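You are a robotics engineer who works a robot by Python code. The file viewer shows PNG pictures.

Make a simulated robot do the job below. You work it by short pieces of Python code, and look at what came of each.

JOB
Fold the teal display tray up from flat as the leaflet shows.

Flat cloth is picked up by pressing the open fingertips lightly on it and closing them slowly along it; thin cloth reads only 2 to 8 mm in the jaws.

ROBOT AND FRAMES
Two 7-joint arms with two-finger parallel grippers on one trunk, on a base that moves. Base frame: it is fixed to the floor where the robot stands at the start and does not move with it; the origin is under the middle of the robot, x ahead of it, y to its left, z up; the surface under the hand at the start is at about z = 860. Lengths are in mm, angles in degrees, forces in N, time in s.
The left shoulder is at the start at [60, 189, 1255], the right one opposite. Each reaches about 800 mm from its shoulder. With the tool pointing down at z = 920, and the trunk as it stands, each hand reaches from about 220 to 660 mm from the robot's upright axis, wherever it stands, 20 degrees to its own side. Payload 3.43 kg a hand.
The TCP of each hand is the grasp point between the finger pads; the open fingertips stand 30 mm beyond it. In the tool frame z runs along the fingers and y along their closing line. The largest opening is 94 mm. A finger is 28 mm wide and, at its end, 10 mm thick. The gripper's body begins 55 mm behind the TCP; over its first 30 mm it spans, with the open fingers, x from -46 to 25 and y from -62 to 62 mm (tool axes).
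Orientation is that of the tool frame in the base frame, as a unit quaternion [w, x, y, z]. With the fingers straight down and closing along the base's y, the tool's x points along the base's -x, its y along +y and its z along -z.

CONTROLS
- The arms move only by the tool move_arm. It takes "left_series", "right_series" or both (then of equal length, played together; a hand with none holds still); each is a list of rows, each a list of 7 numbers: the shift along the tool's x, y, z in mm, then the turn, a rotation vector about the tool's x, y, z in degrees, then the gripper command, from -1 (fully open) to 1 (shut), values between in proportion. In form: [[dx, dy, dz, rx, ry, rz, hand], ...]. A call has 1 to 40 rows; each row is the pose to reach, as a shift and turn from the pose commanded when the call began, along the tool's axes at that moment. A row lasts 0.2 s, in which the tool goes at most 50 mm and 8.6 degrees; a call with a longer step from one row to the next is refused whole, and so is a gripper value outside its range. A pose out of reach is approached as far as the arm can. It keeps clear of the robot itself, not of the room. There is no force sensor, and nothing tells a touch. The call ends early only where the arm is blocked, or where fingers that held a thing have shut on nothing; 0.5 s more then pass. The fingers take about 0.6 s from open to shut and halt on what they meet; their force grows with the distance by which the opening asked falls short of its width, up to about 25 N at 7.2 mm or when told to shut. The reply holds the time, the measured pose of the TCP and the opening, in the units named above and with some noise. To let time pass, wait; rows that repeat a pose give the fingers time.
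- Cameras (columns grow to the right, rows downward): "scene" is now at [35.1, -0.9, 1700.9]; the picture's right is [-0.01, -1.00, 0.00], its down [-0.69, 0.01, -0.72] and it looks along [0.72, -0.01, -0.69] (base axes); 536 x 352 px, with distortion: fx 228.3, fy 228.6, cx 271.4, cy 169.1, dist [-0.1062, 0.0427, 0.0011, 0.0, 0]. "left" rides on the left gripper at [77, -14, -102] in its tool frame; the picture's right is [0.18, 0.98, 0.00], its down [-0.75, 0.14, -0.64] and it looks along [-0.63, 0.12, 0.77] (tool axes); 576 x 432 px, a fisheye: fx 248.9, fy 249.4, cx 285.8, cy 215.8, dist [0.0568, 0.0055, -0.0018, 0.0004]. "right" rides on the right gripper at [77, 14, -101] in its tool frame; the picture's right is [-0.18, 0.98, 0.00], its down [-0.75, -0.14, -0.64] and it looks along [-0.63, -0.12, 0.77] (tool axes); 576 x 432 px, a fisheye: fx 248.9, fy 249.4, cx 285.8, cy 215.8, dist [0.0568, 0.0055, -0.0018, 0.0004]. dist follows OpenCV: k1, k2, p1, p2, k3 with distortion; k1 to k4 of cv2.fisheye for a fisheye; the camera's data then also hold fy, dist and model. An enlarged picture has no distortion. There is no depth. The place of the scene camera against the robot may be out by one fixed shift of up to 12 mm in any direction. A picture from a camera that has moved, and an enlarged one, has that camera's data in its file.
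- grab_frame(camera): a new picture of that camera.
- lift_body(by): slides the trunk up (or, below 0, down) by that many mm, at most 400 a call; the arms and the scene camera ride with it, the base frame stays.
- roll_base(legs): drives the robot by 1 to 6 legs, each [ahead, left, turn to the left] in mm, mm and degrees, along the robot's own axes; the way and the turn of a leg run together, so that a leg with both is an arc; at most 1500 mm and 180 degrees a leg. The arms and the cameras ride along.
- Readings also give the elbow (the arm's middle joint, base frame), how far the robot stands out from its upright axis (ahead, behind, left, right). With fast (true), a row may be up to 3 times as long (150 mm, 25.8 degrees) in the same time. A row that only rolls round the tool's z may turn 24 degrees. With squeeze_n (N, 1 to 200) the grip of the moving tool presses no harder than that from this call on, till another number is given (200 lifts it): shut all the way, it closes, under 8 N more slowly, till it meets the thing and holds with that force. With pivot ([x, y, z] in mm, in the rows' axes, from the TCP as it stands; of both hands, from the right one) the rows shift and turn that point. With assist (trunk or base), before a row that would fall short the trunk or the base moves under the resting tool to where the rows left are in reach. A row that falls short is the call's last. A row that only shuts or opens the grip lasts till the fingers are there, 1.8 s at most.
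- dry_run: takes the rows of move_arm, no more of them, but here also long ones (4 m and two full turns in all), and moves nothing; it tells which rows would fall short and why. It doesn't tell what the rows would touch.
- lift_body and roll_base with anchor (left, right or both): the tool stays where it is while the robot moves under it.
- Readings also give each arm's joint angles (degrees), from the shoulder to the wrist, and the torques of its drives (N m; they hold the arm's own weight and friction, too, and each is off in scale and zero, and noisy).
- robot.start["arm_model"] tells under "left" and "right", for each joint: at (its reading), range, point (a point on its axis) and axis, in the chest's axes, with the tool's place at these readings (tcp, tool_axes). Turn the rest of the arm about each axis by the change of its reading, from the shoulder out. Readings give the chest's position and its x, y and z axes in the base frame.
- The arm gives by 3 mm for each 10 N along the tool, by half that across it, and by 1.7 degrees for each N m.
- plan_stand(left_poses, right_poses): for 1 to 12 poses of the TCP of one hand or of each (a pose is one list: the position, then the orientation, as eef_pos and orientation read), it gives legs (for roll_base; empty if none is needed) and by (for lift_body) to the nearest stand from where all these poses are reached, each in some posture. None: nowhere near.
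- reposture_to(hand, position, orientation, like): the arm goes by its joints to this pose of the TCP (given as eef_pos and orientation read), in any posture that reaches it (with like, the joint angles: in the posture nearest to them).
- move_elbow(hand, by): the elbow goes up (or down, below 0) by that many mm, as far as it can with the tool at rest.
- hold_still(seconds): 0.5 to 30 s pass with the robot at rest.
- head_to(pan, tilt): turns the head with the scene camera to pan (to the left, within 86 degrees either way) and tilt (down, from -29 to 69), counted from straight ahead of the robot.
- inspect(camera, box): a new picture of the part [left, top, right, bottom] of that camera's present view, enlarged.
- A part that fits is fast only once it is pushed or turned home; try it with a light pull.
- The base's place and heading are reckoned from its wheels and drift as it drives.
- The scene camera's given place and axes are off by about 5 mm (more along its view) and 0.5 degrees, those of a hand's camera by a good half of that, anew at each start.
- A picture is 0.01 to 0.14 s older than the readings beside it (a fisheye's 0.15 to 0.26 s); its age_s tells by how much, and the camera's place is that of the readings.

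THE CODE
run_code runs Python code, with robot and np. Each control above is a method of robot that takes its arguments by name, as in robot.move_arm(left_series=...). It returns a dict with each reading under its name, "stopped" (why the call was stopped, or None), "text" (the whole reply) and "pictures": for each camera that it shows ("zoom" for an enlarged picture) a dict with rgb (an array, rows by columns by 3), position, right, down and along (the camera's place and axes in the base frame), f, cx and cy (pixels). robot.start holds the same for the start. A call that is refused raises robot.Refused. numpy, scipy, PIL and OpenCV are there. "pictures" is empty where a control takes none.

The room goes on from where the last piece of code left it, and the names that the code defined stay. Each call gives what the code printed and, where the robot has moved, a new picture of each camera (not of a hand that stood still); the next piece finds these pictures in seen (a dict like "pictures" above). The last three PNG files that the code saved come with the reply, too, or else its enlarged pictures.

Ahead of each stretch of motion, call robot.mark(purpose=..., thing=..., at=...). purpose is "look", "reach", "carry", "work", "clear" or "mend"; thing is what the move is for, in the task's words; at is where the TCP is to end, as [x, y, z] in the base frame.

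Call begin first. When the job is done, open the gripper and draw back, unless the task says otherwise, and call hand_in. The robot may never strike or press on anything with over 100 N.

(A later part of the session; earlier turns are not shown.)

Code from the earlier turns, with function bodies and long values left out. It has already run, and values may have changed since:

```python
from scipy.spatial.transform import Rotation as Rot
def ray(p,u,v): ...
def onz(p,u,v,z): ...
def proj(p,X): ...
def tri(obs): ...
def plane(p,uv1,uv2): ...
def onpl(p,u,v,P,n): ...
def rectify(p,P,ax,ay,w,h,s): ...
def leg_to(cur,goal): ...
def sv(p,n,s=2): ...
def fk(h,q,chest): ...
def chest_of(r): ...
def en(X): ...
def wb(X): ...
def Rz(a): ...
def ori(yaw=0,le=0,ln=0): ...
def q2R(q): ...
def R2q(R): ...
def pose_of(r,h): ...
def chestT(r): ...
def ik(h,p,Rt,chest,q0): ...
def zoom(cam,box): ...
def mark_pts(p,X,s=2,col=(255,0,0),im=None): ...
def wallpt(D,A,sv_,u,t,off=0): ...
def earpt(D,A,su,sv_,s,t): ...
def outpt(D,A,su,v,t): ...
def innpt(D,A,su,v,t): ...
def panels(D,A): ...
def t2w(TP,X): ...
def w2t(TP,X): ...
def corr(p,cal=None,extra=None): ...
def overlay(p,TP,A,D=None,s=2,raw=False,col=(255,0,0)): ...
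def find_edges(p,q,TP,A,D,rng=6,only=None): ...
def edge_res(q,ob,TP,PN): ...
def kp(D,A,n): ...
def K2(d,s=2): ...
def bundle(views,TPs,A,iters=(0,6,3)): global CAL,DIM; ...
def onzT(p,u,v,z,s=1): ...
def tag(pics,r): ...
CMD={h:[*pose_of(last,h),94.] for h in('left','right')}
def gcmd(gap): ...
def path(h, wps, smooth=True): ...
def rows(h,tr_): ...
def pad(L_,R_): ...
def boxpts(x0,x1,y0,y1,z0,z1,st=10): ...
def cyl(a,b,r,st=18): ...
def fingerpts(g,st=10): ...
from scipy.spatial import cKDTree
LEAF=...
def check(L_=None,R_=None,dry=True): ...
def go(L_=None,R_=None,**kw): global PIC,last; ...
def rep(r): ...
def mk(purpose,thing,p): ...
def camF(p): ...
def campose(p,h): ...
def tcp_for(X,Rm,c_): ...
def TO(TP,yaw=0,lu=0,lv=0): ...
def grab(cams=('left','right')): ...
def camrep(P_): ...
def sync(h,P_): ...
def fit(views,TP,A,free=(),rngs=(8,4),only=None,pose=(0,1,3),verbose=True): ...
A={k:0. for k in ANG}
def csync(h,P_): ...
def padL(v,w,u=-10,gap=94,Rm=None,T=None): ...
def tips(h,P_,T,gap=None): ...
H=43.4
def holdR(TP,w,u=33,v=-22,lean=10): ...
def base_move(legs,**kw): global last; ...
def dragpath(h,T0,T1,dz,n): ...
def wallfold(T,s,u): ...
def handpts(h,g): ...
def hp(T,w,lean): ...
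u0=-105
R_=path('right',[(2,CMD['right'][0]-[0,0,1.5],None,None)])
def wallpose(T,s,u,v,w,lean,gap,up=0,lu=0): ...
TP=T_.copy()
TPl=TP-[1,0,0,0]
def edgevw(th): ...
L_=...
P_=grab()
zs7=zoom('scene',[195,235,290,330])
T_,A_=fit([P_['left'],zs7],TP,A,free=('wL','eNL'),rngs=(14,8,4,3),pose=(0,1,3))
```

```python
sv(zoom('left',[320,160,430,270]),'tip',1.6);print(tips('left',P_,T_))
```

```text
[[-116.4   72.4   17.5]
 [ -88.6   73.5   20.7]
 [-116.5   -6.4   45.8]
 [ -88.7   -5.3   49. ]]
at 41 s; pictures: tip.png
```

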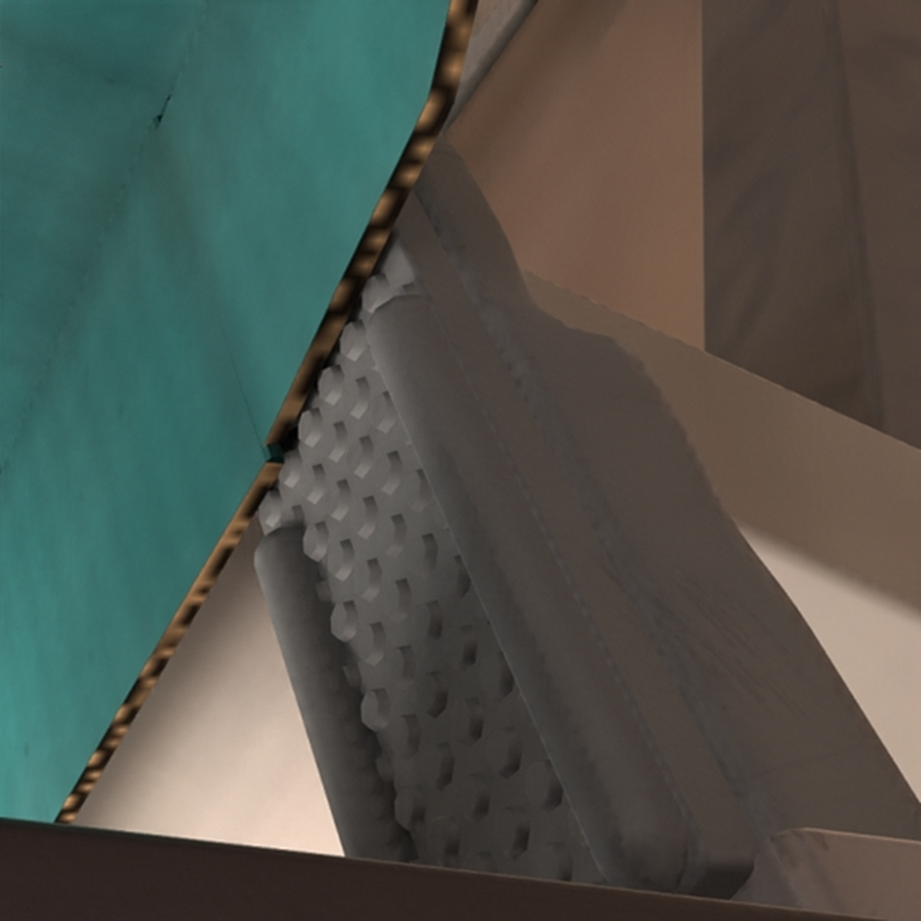

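```python
TP=np.array([425.8,364,862.2,5.6]);TPl=TP+[-1,-0.5,0,0]
def facevw(th,t): a_=np.radians(th);return 61+t*np.cos(a_)+1.5*np.sin(a_),t*np.sin(a_)-1.5*np.cos(a_)
L_=[wallpose(TPl,1,-104,*facevw(th,t),21,g,0,-7) for th,t,g in[(82,24,62),(100,27,40),(115,28,28),(130,28,28),(141,28,28),(147,28,28)]]
check(L_,None,dry=False)
r=go(L_)
P_=grab();A['wL']=143;A['eNL']=6
zs7=zoom('scene',[195,235,290,330])
T_,A_=fit([P_['left'],zs7],TP,A,free=('wL','eNL'),rngs=(10,6,3),pose=(0,1,3))
sv(np.hstack([overlay(P_[h],T_,A_,s=1.4) for h in CMD]),'o1',1)
L_=[wallpose(TPl,1,-104,*facevw(th,t),ln,g,0,-7) for th,t,g,ln in[(125,28,36,20),(95,28,56,19),(65,28,80,17),(42,32,94,15)]]
check(L_,None,dry=False)
r=go(L_)
P_=grab();A['wL']=85;A['eNL']=2
zs7=zoom('scene',[195,235,290,330])
T_,A_=fit([P_['left'],zs7],TP,A,free=('wL','eNL'),rngs=(14,8,4,3),pose=(0,1,3))
sv(np.hstack([overlay(P_[h],T_,A_,s=1.4) for h in CMD]),'o',1);overlay(zs7,T_,A_).save('os.png')
```

```text
6 rows {'hands': (12, 5), 'leaf': (38, 0), 'wall': (33, 1), 'ik': (0.0, 5), 'dq': (2, 3)} {'left': array([ -3. ,  72. ,  36.7, 107.1, -26.1, -49.4,  29.1]), 'right': array([ -31.1,   60.2,   64.1,   41. ,   71.7,   14.5, -124.3])}
t 42.1 stopped None chest [  63.9  278.1 1375.5]
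  left [315.3 390.6 912.5] err [1.2 1.9 1. ] [ 0.3 -0.  -0.1] gap 28.1 q [ -2.6  71.4  37.2 107.6 -25.6 -49.6  28.2] tq [-1.45, -8.19, -2.67, 1.18, -0.71, -0.35, 0.04]
  right [432.9 333.1 893.8] err [3.9 1.7 5.8] [-0.2  0.   0.6] gap 93.7 q [ -31.1   59.1   63.2   42.7   70.7   14.5 -123.6] tq [-1.03, -6.91, -2.43, 0.12, 0.06, 0.25, 0.28]
fit [426.7 364.3 862.2   5.9] {'wL': 143.0, 'eNL': 6.0} n 73 med 0.66
4 rows {'hands': (14, 0), 'leaf': (38, 0), 'wall': (57, 1), 'ik': (0.0, 3), 'dq': (3, 3)} {'left': array([ -6. ,  68. ,  37.2, 110.3, -18.1, -47.1,  26. ]), 'right': array([ -31. ,   60.3,   64.1,   40.9,   71.6,   14.6, -124.3])}
t 43.4 stopped None chest [  64.2  277.6 1375.3]
  left [313.1 400.2 921.5] err [ 0.1 -0.6 -1.9] [0. 0. 0.] gap 94.2 q [ -5.8  68.   37.8 110.2 -18.  -47.6  25.6] tq [-0.17, -9.56, -2.85, 2.28, -0.11, -0.4, 0.01]
  right [432.9 333.1 893.8] err [3.9 1.7 5.8] [ 0.  -0.1  0.3] gap 93.7 q [ -31.2   59.    63.4   42.7   70.8   14.6 -123.7] tq [-0.5, -7.51, -2.28, 0.04, 0.1, -0.14, 0.26]
fit [425.9 365.  862.2   5.6] {'wL': 69.6, 'eNL': 1.2} n 109 med 0.46
at 43 s; pictures: scene, left, o1.png, o.png, os.png
```

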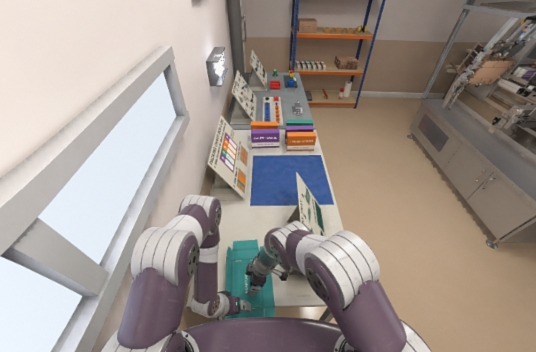

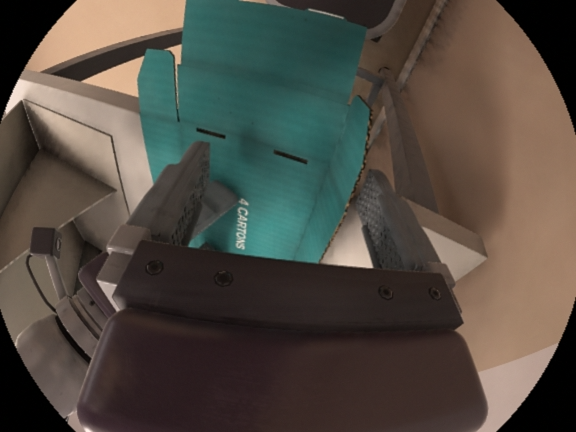

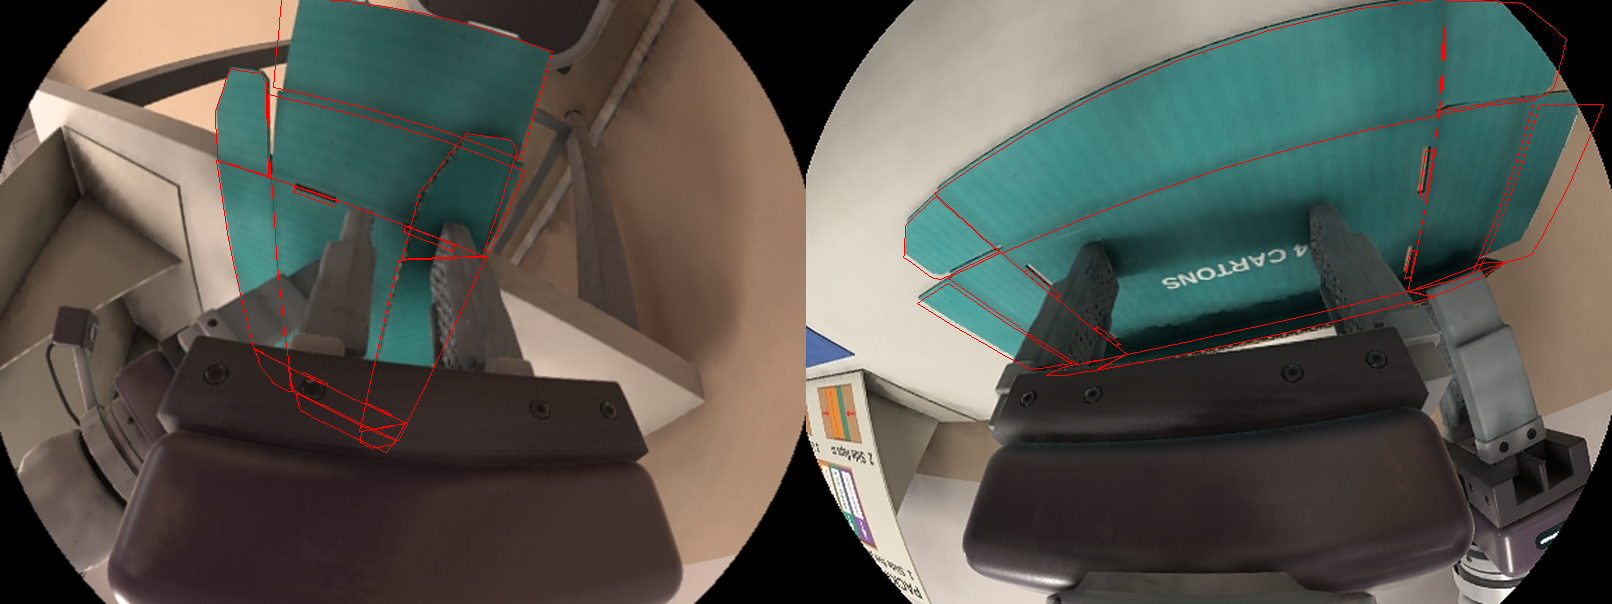

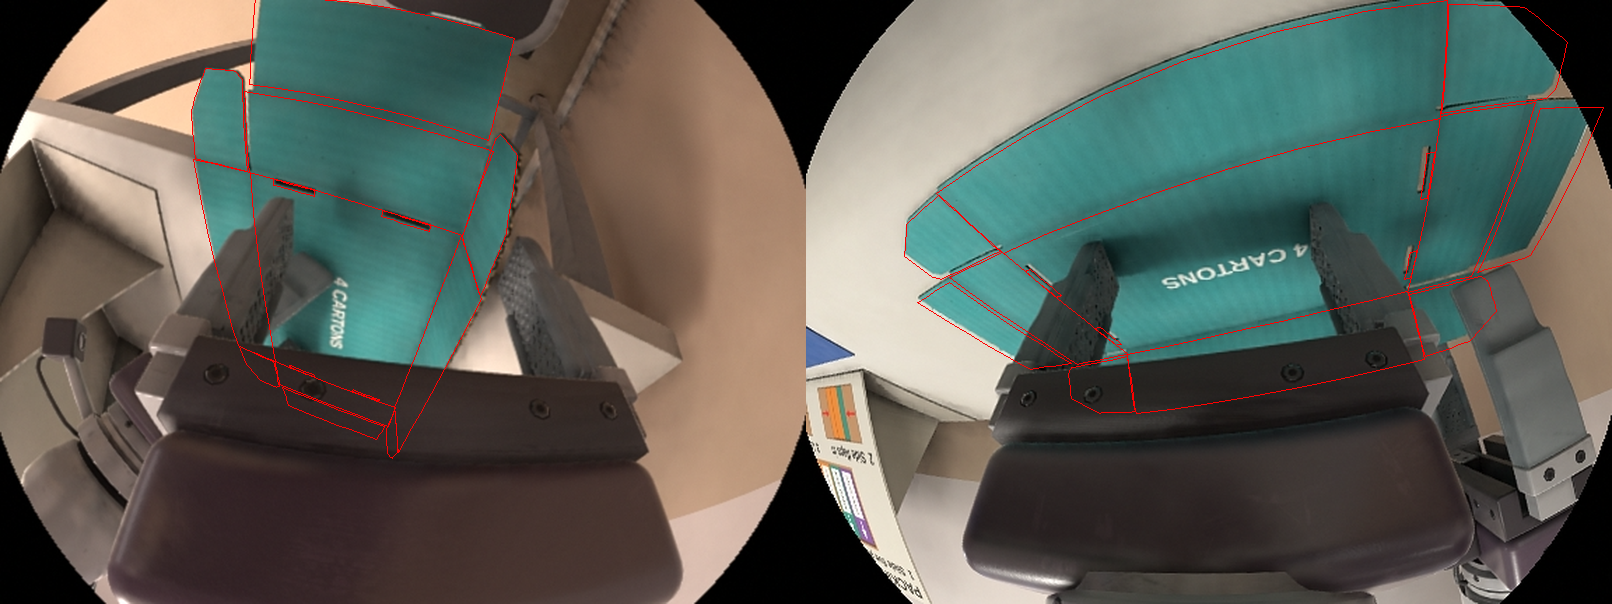

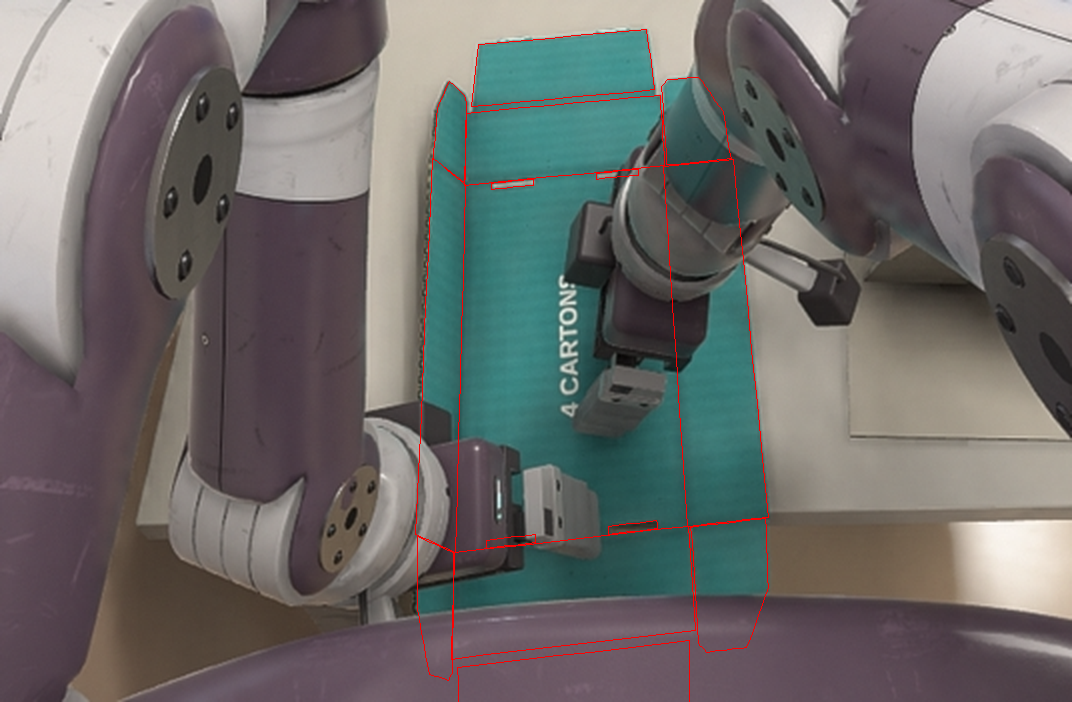

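```python
zl7=zoom('left',[130,0,400,260])
T_,A_=fit([P_['left'],zl7],T_,A_,free=('wL','eNL','oN','iN'),rngs=(6,3),pose=(0,1,2,3))
fit([P_['right']],T_,A_,free=('oN','iN'),rngs=(8,4,3),pose=(0,1,2,3))
overlay(zl7,T_,A_).save('ol.png')
sv(zoom('left',[290,90,390,190]),'c',1.6)
sv(zoom('right',[410,160,500,250]),'d',1.6)
```

```text
fit [425.5 365.  861.5   5.7] {'wL': 69.3, 'eNL': 1.4, 'oN': -2.1, 'iN': 0.6} n 130 med 0.36
fit [426.9 364.  859.3   5.6] {'oN': -2.7, 'iN': 2.6} n 91 med 0.33
at 43 s; pictures: ol.png, c.png, d.png
```

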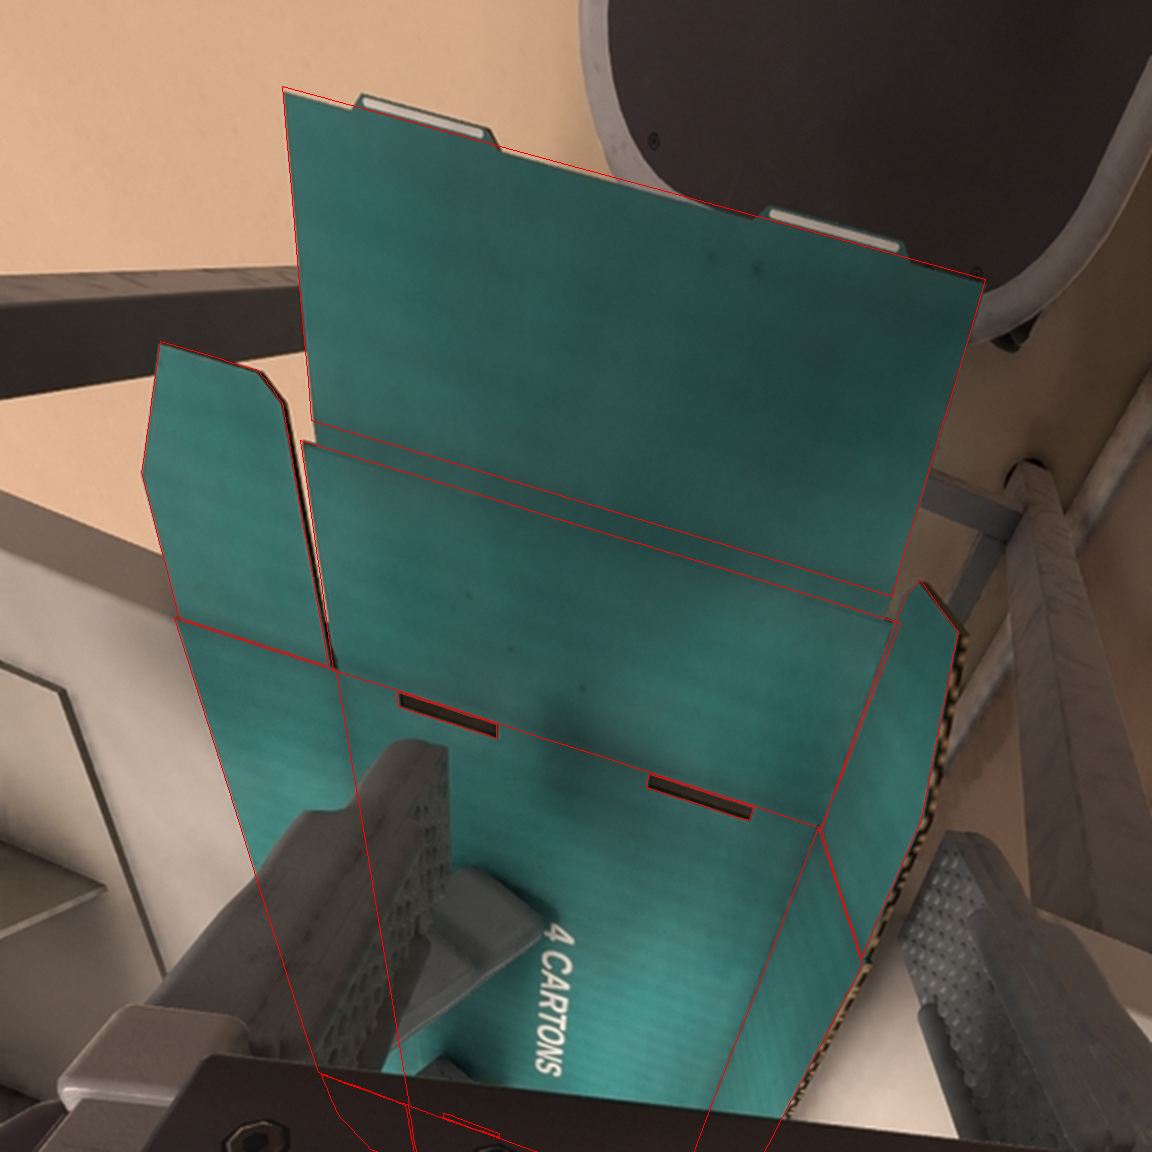

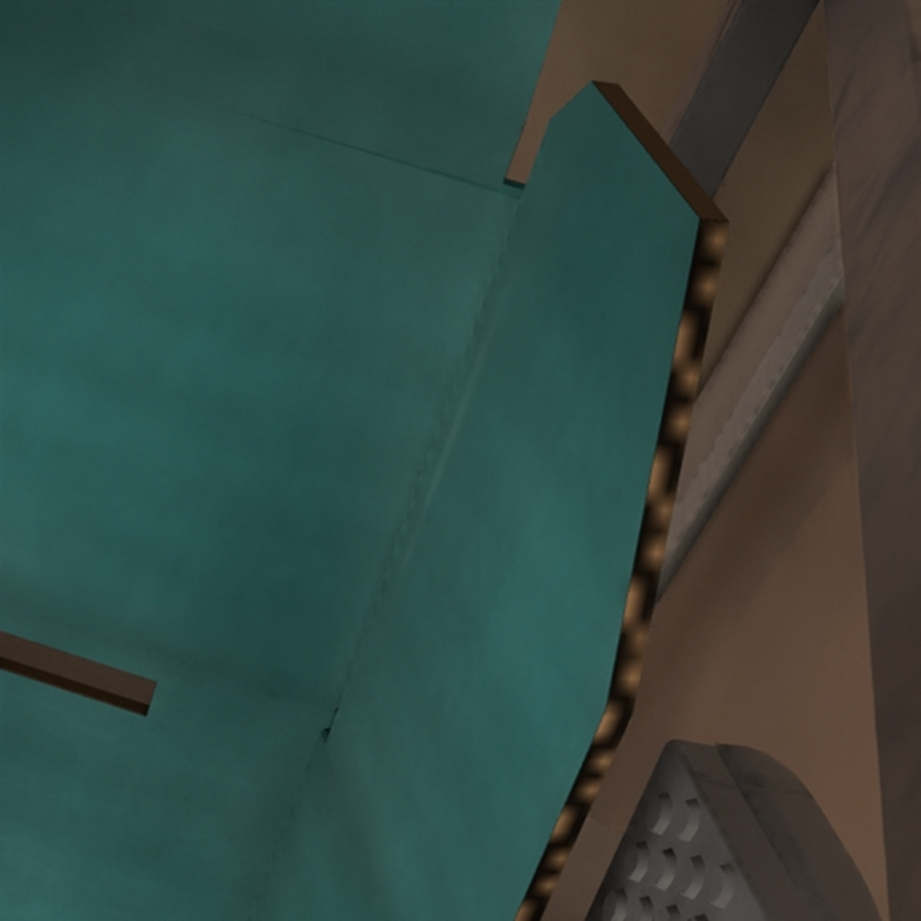

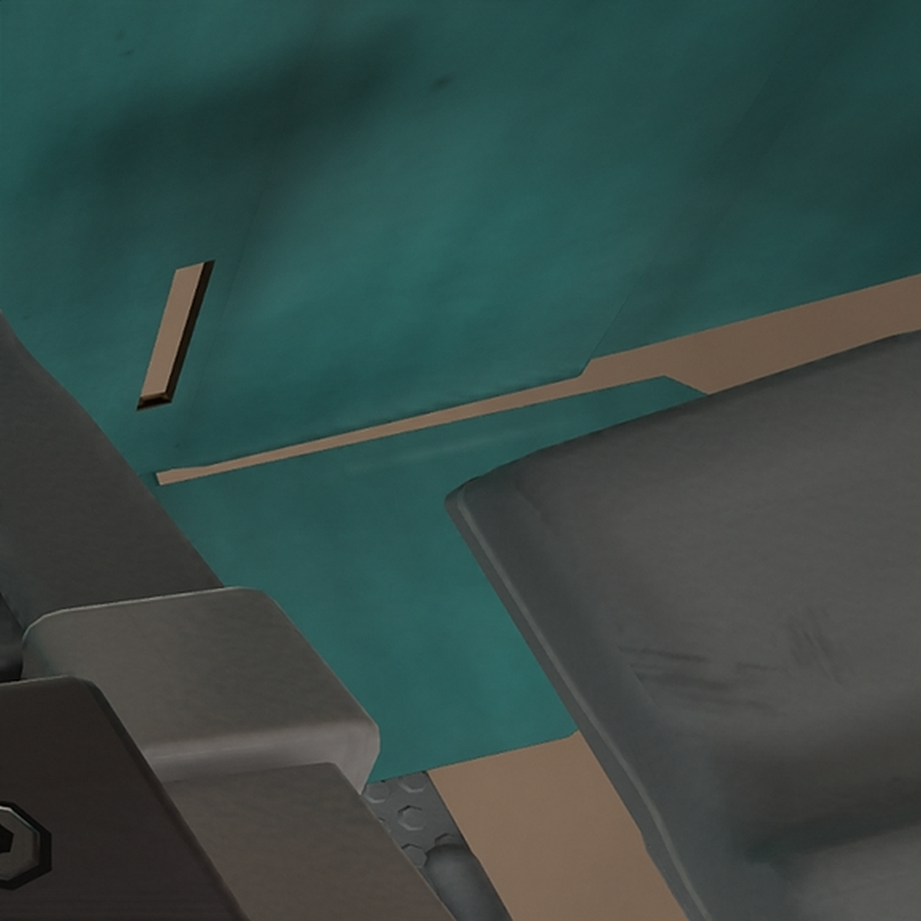

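```python
TP=np.array([425.8,364.6,862.2,5.6]);TPl=TP+[-0.5,-0.8,0,0]
L_=[wallpose(TPl,1,u,*facevw(th,t),ln,g,0,lu) for u,th,t,g,ln,lu in[(-102,68,27,78,18,-6),(-100,88,27,58,21,-5),(-97,108,28,36,24,-3),(-94,126,28,26,26,-2),(-92,142,30,22,28,-1)]]+[wallpose(TPl,1,-90,29,15,29,20)]
check(L_+[wallpose(TPl,1,-90,26,9.5,29,18)],None,dry=False)
r=go(L_)
P_=grab();A['wL']=157;A['eNL']=1
zs7=zoom('scene',[195,235,290,330])
T_,A_=fit([P_['left'],P_['right'],zs7],TP,A,free=('wL','oN'),rngs=(6,3),pose=(0,1,3))
sv(np.hstack([overlay(P_[h],T_,A_,s=1.4) for h in CMD]),'o1',1);sv(zoom('right',[210,170,400,290]),'zr',1.6)
```

```text
7 rows {'hands': (9, 6), 'leaf': (38, 0), 'wall': (4, 4), 'ik': (0.0, 6), 'dq': (8, 2)} {'left': array([  5.4,  77.1,  28. , 103.1, -49.6, -39.5,  42.1]), 'right': array([ -31. ,   60.2,   64.1,   41. ,   71.7,   14.5, -124.3])}
t 45.1 stopped None chest [  64.1  279.2 1375. ]
  left [330.  395.  910.6] err [-2.3  5.3  2.3] [ 0.7  0.7 -0.3] gap 21.9 q [  6.5  74.8  28.8 104.8 -49.6 -38.1  41.1] tq [-2.91, -10.84, -4.98, -1.1, -0.71, -4.43, 0.06]
  right [433.6 332.5 893.7] err [4.7 1.1 5.7] [-0.4 -0.   0.7] gap 93.7 q [ -31.    59.3   62.7   43.3   70.    14.4 -123.5] tq [-2.85, -7.56, -1.81, 0.29, 0.38, 1.28, 0.42]
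fit [426.2 362.8 862.2   6.5] {'wL': 163.4, 'oN': -2.5} n 117 med 0.67
at 46 s; pictures: scene, left, o1.png, zr.png
```

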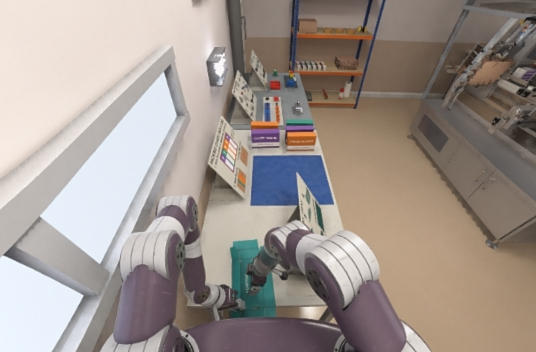

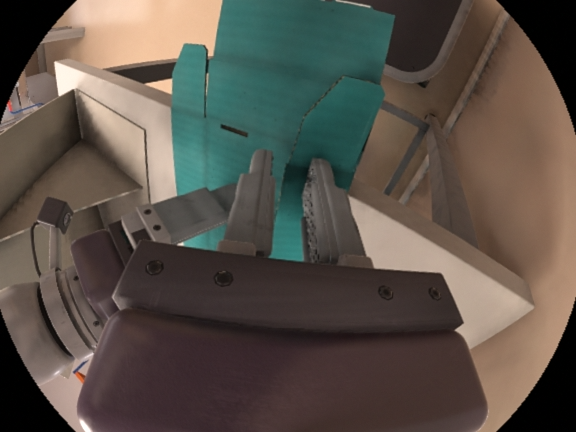

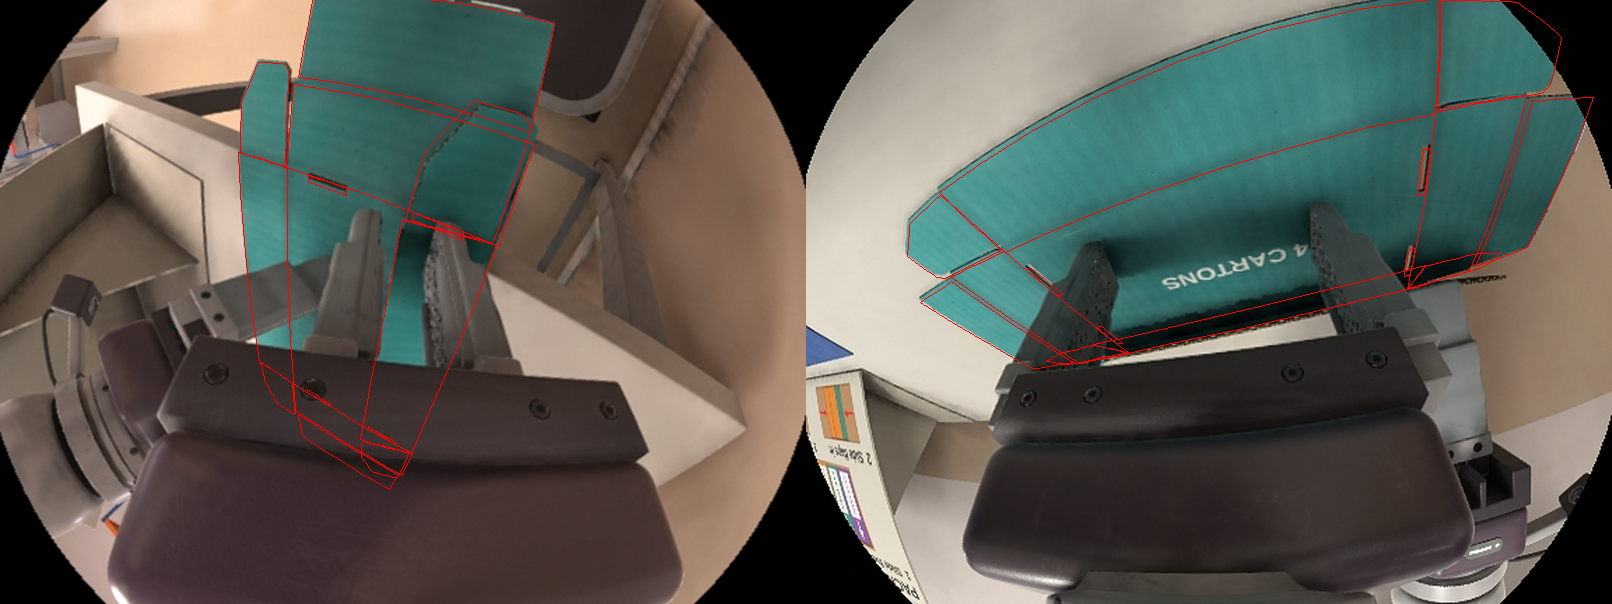

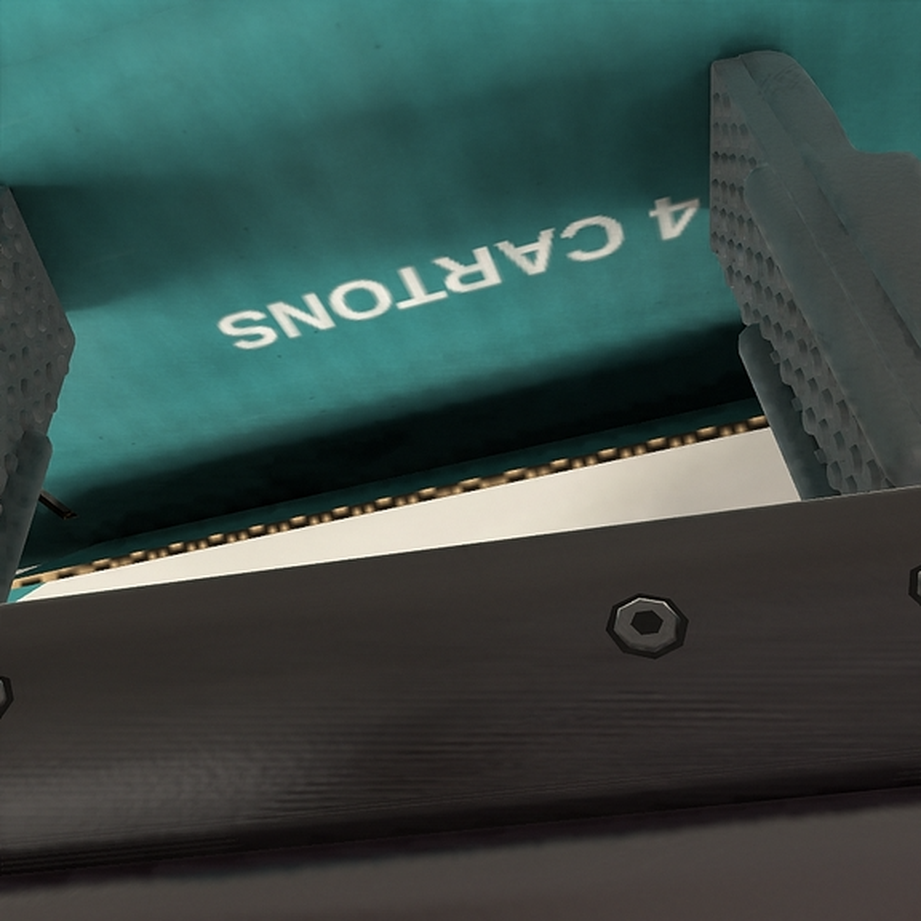

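```python
zl8=zoom('left',[250,60,400,260]);A['wL']=150
fit([P_['left'],zl8],TP,A,free=('wL','oN'),rngs=(6,3),pose=(0,1,2,3));print(tips('left',P_,T_))
L_=[wallpose(TPl,1,-95,*facevw(th,t),ln,g,0,-2) for th,t,g,ln in[(138,30,24,25),(118,28,36,22),(92,28,56,18),(65,28,80,14),(42,32,94,11)]]
check(L_,None,dry=False)
r=go(L_)
P_=grab();A['wL']=75;A['eNL']=2;A['oN']=-2
zs7=zoom('scene',[195,235,290,330]);zl7=zoom('left',[130,0,400,260])
T_,A_=fit([P_['left'],zl7],TP,A,free=('wL','eNL','oN'),rngs=(14,8,4,3),pose=(0,1,2,3))
sv(np.hstack([overlay(P_[h],T_,A_,s=1.4) for h in CMD]),'o',1);overlay(zs7,T_,A_).save('os.png')
```

```text
fit [426.5 359.2 860.3   5.7] {'wL': 133.8, 'oN': -2.5} n 45 med 0.43
[[-106.9   37.    17.8]
 [ -78.9   36.4   17.4]
 [-107.1   17.7   28.1]
 [ -79.1   17.1   27.7]]
5 rows {'hands': (3, 4), 'leaf': (38, 0), 'wall': (21, 0), 'ik': (0.0, 4), 'dq': (10, 0)} {'left': array([ -9.2,  67. ,  33.3, 108.9, -17.6, -35.1,  29.6]), 'right': array([ -30.9,   60. ,   64.4,   40.8,   71.8,   14.7, -124.5])}
t 48.0 stopped None chest [  65.   275.9 1375.4]
  left [325.4 401.1 918.4] err [ 0.1  1.5 -2.5] [-0.2 -0.2 -0.1] gap 94.2 q [ -8.3  67.   34.4 108.3 -17.8 -35.8  28.8] tq [-0.01, -9.78, -3.4, 1.53, -0.13, -0.34, -0.03]
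  right [433.7 332.2 893.7] err [4.8 0.8 5.7] [-0.2 -0.2  0.4] gap 93.8 q [ -31.1   59.    63.2   42.9   70.5   14.5 -123.6] tq [-0.97, -7.71, -2.36, -0.24, 0.27, 0.18, 0.34]
fit [425.2 363.9 859.2   6.3] {'wL': 77.9, 'eNL': 2.0, 'oN': -2.2} n 133 med 0.45
at 48 s; pictures: scene, left, o.png, os.png
```

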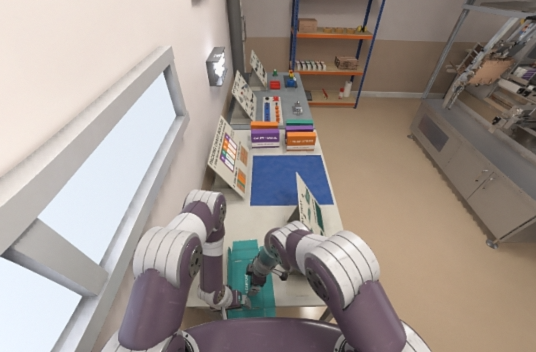

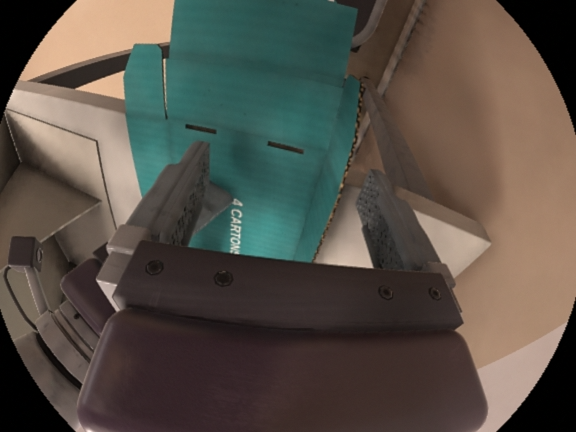

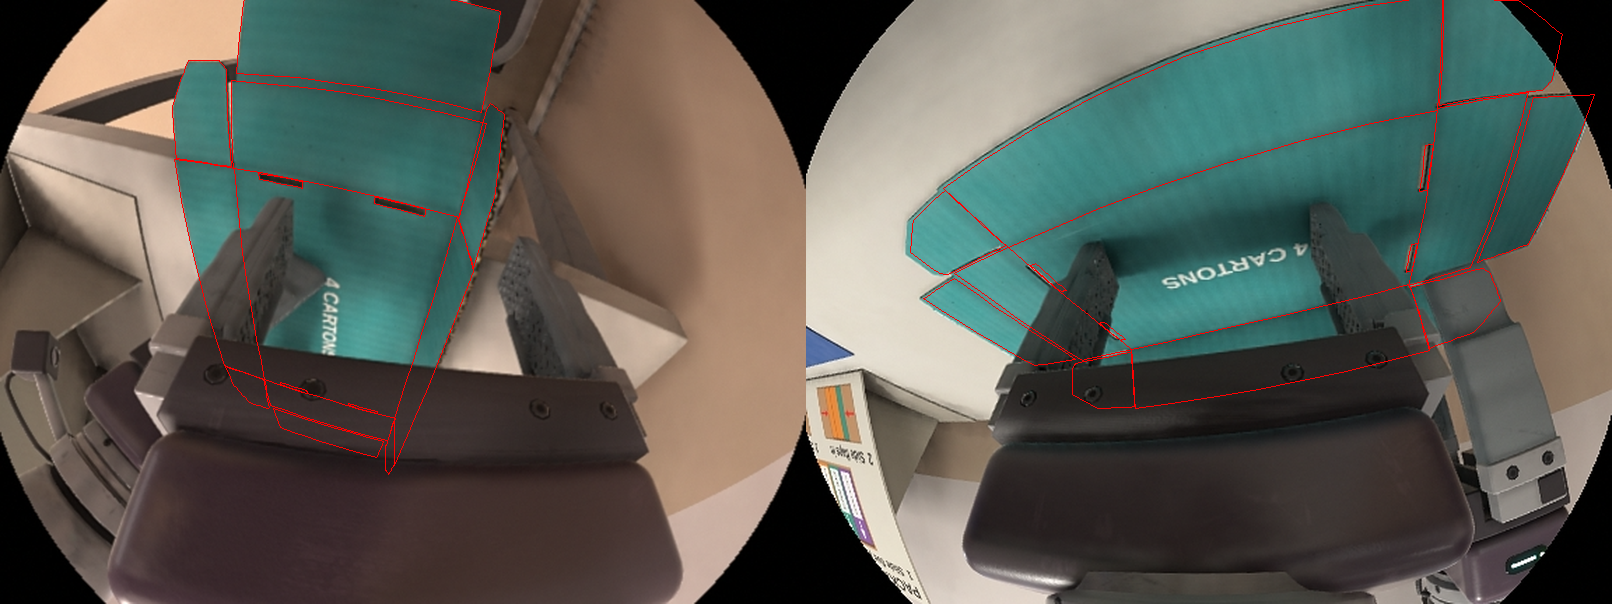

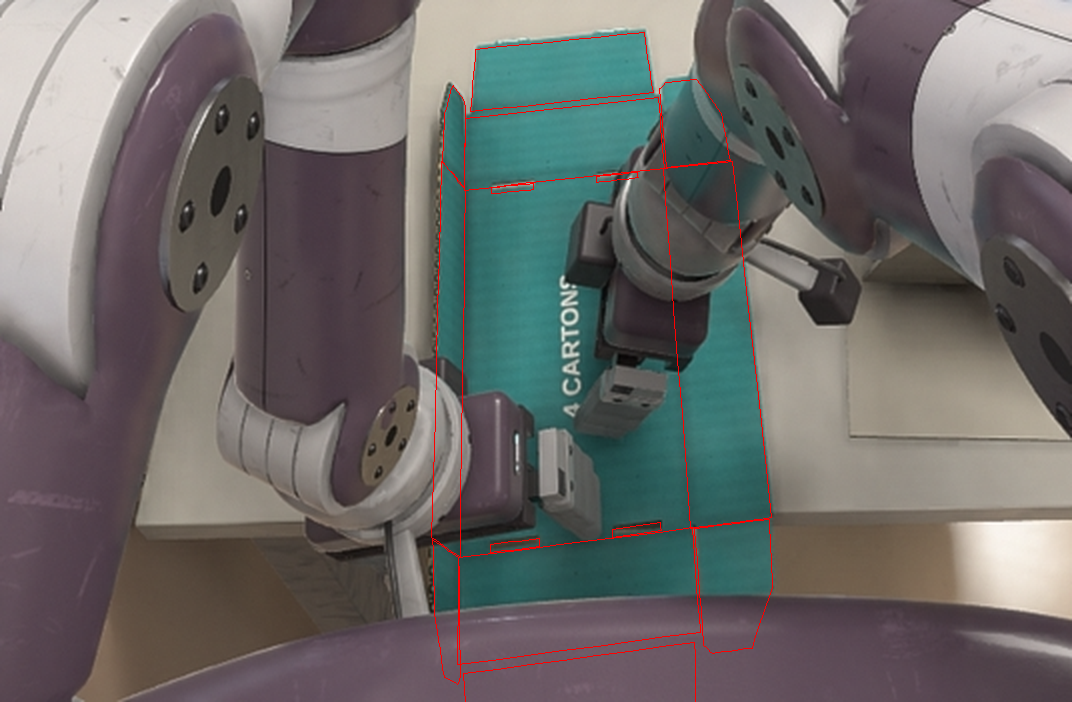

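```python
TP=np.array([426.2,363.8,862.2,6.2]);TPl=TP+[-0.5,-0.8,0,0]
L_=[wallpose(TPl,1,-99,*facevw(th,t),ln,g,0,-1.5) for th,t,g,ln in[(75,27,70,16),(100,28,44,20),(122,28,28,22),(137,28,24,23),(144,28,24,23)]]
check(L_,None,dry=False)
r=go(L_)
last=robot.hold_still(seconds=3);rep(last)
P_=grab();A['wL']=140;A['eNL']=2
zs7=zoom('scene',[195,235,290,330]);zl8=zoom('left',[190,40,400,260])
T_,A_=fit([P_['left'],zl8,zs7],TP,A,free=('wL','eNL','oN'),rngs=(6,3),pose=(0,1,3))
overlay(zl8,T_,A_,s=1.5).save('o1.png')
L_=[wallpose(TPl,1,-99,*facevw(th,t),ln,g,0,-1.5) for th,t,g,ln in[(122,28,32,22),(95,28,52,20),(68,30,74,18),(55,34,84,17)]]
r=go(L_)
P_=grab();A['wL']=84;A['eNL']=2;A['oN']=-2
zs7=zoom('scene',[195,235,290,330]);zl7=zoom('left',[130,0,400,260])
T_,A_=fit([P_['left'],zl7],TP,A,free=('wL','eNL','oN'),rngs=(14,8,4,3),pose=(0,1,2,3))
sv(np.hstack([overlay(P_[h],T_,A_,s=1.4) for h in CMD]),'o',1);overlay(zs7,T_,A_).save('os.png')
```

```text
5 rows {'hands': (7, 0), 'leaf': (37, 0), 'wall': (32, 2), 'ik': (0.0, 4), 'dq': (8, 0)} {'left': array([  1.6,  72.1,  32.9, 106.1, -36.6, -40.6,  34.7]), 'right': array([ -31.3,   60.3,   64. ,   41. ,   71.7,   14.5, -124. ])}
t 49.5 stopped None chest [  64.8  276.4 1375.4]
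  left [323.3 393.6 912. ] err [ 1.1  1.7 -0.2] [ 0.2  0.1 -0.2] gap 23.9 q [  1.7  71.6  33.4 106.  -36.6 -40.4  34.6] tq [-0.93, -9.06, -2.84, 1.86, -0.54, -0.54, 0.02]
  right [433.6 332.3 893.7] err [4.7 0.9 5.7] [-0.2 -0.2  0.4] gap 93.8 q [ -31.1   59.    63.2   42.9   70.5   14.5 -123.6] tq [-1.25, -7.82, -2.59, -0.25, 0.2, 0.29, 0.34]
t 52.6 stopped None chest [  64.7  276.3 1375.4]
  left [323.2 393.9 912.1] err [ 1.   2.  -0.1] [ 0.2  0.1 -0.2] gap 23.5 q [  1.8  71.5  33.4 106.  -36.6 -40.3  34.6] tq [-0.61, -8.78, -2.75, 1.64, -0.4, -0.53, 0.01]
  right [433.5 332.3 893.7] err [4.6 0.9 5.7] [-0.2 -0.2  0.4] gap 93.8 q [ -31.1   59.    63.2   42.9   70.5   14.5 -123.6] tq [-1.26, -7.5, -2.56, -0.38, 0.25, 0.28, 0.34]
fit [425.2 363.1 862.2   6.5] {'wL': 138.1, 'eNL': -0.9, 'oN': -4.0} n 103 med 0.61
t 53.7 stopped None chest [  64.9  276.2 1375.4]
  left [321.6 402.1 927.3] err [ 0.6 -0.2 -2.8] [-0.2  0.  -0.2] gap 84.1 q [ -1.4  66.4  35.  109.7 -27.8 -38.4  30.5] tq [-0.48, -9.15, -3.39, 1.71, -0.1, -0.26, 0.06]
  right [433.6 332.4 893.7] err [4.6 1.  5.7] [-0.2 -0.1  0.6] gap 93.8 q [ -31.2   59.    63.3   42.9   70.6   14.5 -123.6] tq [-1.11, -7.51, -2.68, -0.32, 0.24, 0.09, 0.31]
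fit [425.6 363.  861.6   6.3] {'wL': 80.9, 'eNL': 1.9, 'oN': -2.0} n 130 med 0.34
at 54 s; pictures: scene, left, o1.png, o.png, os.png
```

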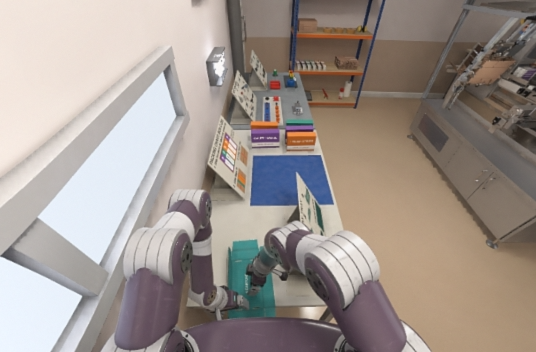

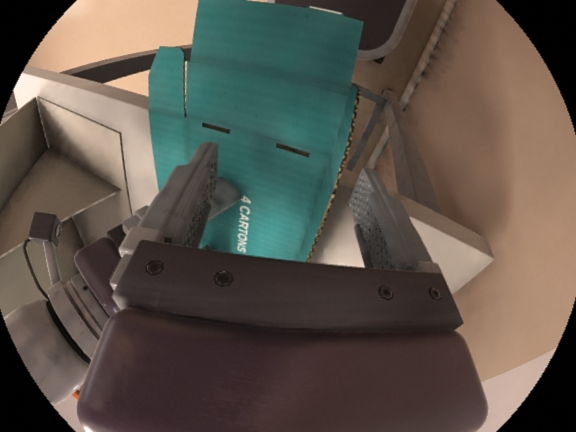

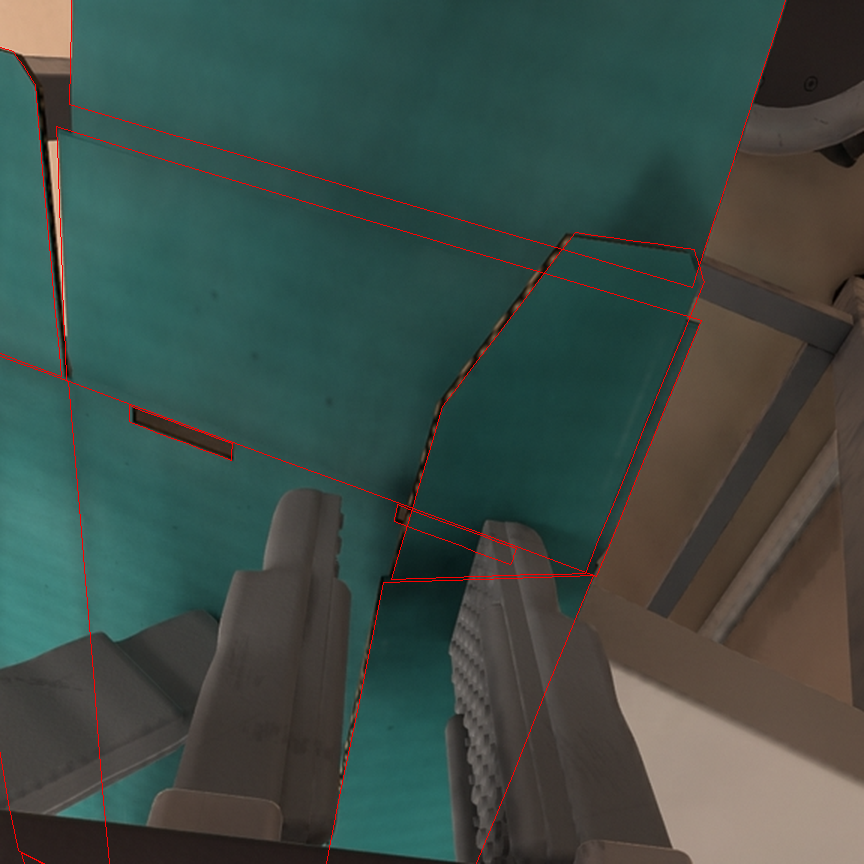

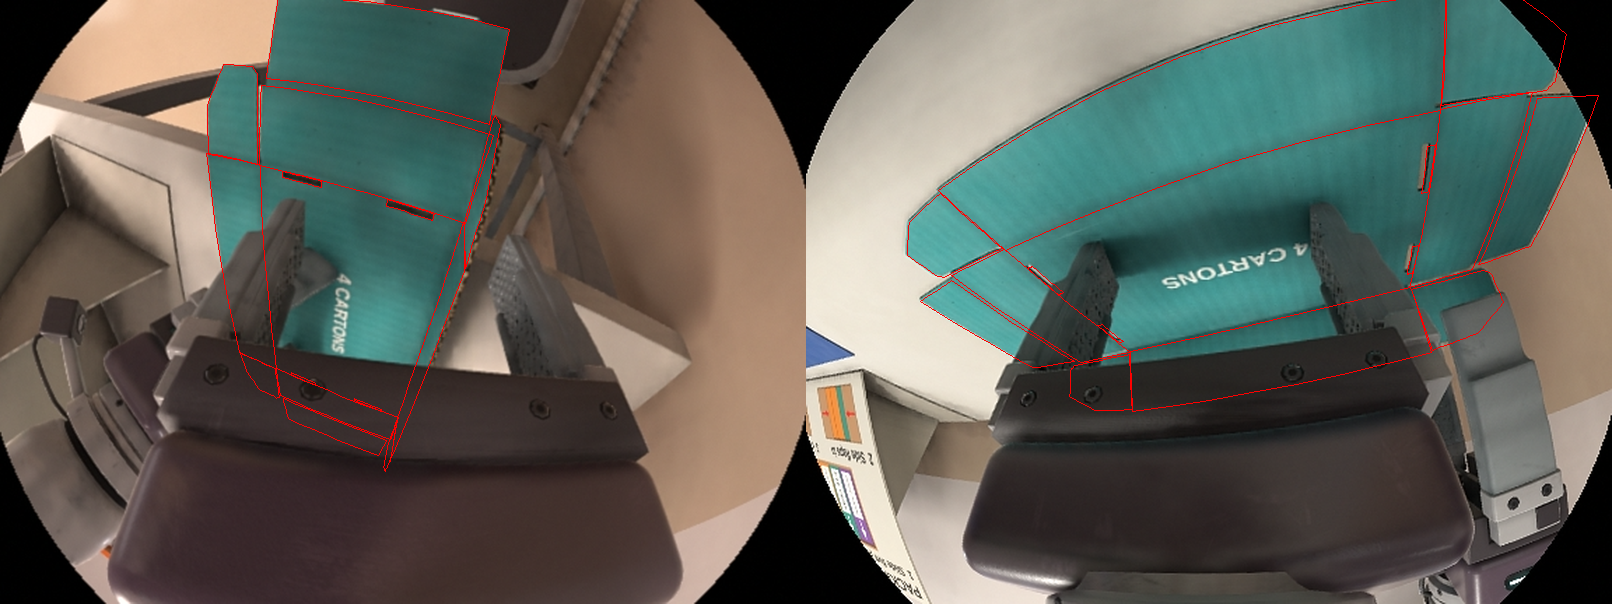

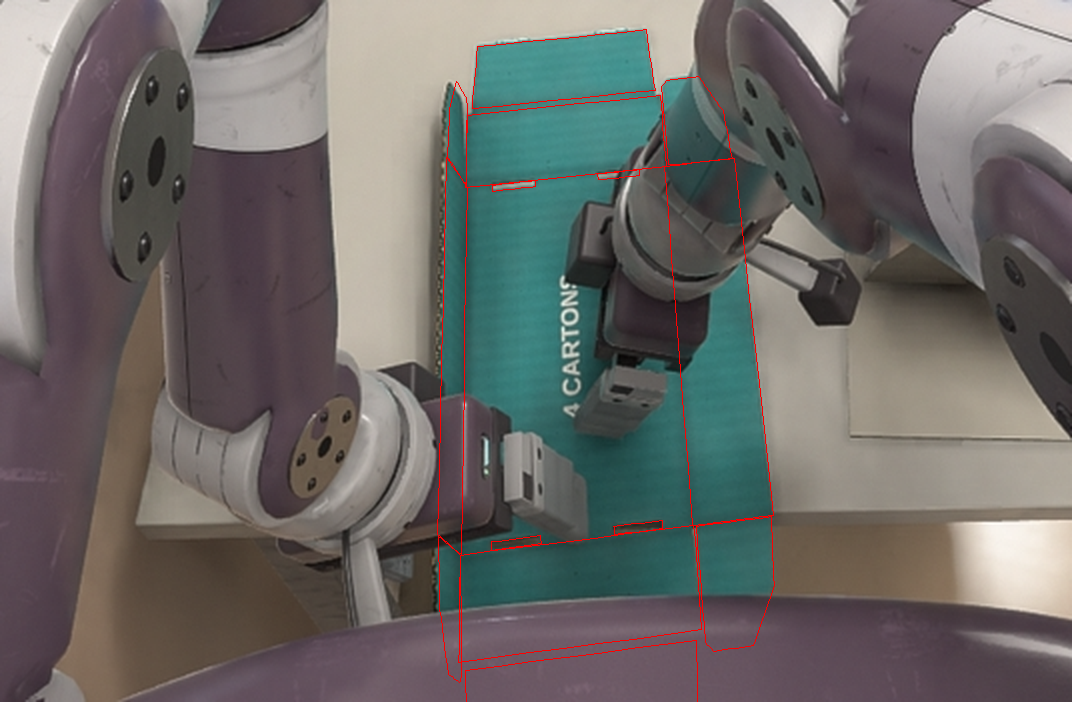

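```python
def check(L_=None,R_=None,dry=False,lim=(3,15,8)):
    d=pad(L_,R_);n=len(next(iter(d.values())));ch=chestT(last);q={h:np.array(last[h+'_joint angles']) for h in CMD};m=dict(hands=(999,0),leaf=(999,0),wall=(999,0),ik=(0,0),dq=(0,0))
    for i in range(n):
        C_={}
        for h in CMD:
            p,Rm,g=d[h][i] if h in d else CMD[h]
            q2,e=ik(h,p,Rm,ch,q[h]);m['dq']=max(m['dq'],(round(float(abs(q2-q[h]).max())),i));q[h]=q2;m['ik']=max(m['ik'],(round(float(e),1),i));P,_=fk(h,q2,ch)
            C_[h]=np.concatenate([handpts(h,g)@Rm.T+p,cyl(P[5],P[4],48),cyl(P[4],P[3],60),cyl(P[3],P[2],60),cyl(P[2],P[1],65)])
        dd=cKDTree(C_['left']).query(C_['right'])[0]
        m['hands']=min(m['hands'],(round(float(dd.min())),i,tuple(int(x) for x in C_['right'][dd.argmin()])))
        m['leaf']=min(m['leaf'],(round(float(cKDTree(LEAF).query(np.concatenate(list(C_.values())))[0].min())),i))
        m['wall']=min(m['wall'],(round(float((np.where(C_['left'][:,2]>1330,573,605)-C_['left'][:,1]).min())),i))
    print(n,'rows',m,q)
    ok=m['hands'][0]>=lim[0] and m['leaf'][0]>=lim[1] and m['wall'][0]>=lim[2] and m['ik'][0]<1.5
    if dry:
        t=robot.dry_run(**{h+'_series':rows(h,t) for h,t in d.items()})['text'];print(t);ok=ok and t.startswith('every')
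    return ok
TP=np.array([425.8,363.3,862.2,6.3]);A['wL']=80
R_=path('right',[(5,CMD['right'][0]+[-27,4,0],None,None)])
L_=path('left',[(5,CMD['left'][0]+[-16,28,38],TO(TP,-8,0,13),94)])
if check(L_,R_):
    mk('carry','teal display tray',R_[-1][0]);r=go(L_,R_)
    P_=grab();zs7=zoom('scene',[195,235,290,330])
    T_,A_=fit([P_['left'],P_['right']],TP+[-21,3,0,0],A,free=(),rngs=(12,8,4,3),pose=(0,1,3))
    sv(np.hstack([overlay(P_[h],T_,A_,s=1.4) for h in CMD]),'o',1)
    print(t2w(T_,[-98,-104.4,0]))
```

```text
5 rows {'hands': (19, 0, (362, 348, 1006)), 'leaf': (41, 0), 'wall': (30, 4), 'ik': (0.0, 4), 'dq': (3, 4)} {'left': array([  3.2,  57. ,  37. , 117.4, -23.5, -34.3,  14.6]), 'right': array([ -34.3,   55.9,   73.1,   37.2,   77.3,   13.5, -126.8])}
t 55.3 stopped None chest [  66.4  277.4 1375.1]
  left [304.2 434.  965.8] err [-0.8  3.8 -2.3] [-0.4 -0.1 -0. ] gap 93.9 q [  4.2  57.2  37.6 117.1 -23.8 -34.7  13.9] tq [-0.45, -8.94, -3.5, 1.76, -0.07, -0.13, 0.03]
  right [404.9 335.8 894.5] err [3.  0.4 6.5] [-0.  -0.1  0. ] gap 93.2 q [ -34.2   54.    73.6   38.3   76.6   13.5 -126.1] tq [-2.14, -6.44, -1.44, 0.72, -0.16, 0.64, 0.1]
fit [400.5 366.2 862.2   5.6] {} n 131 med 0.75
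[313.1 252.8 862.2]
at 55 s; pictures: scene, right, left, o.png
```

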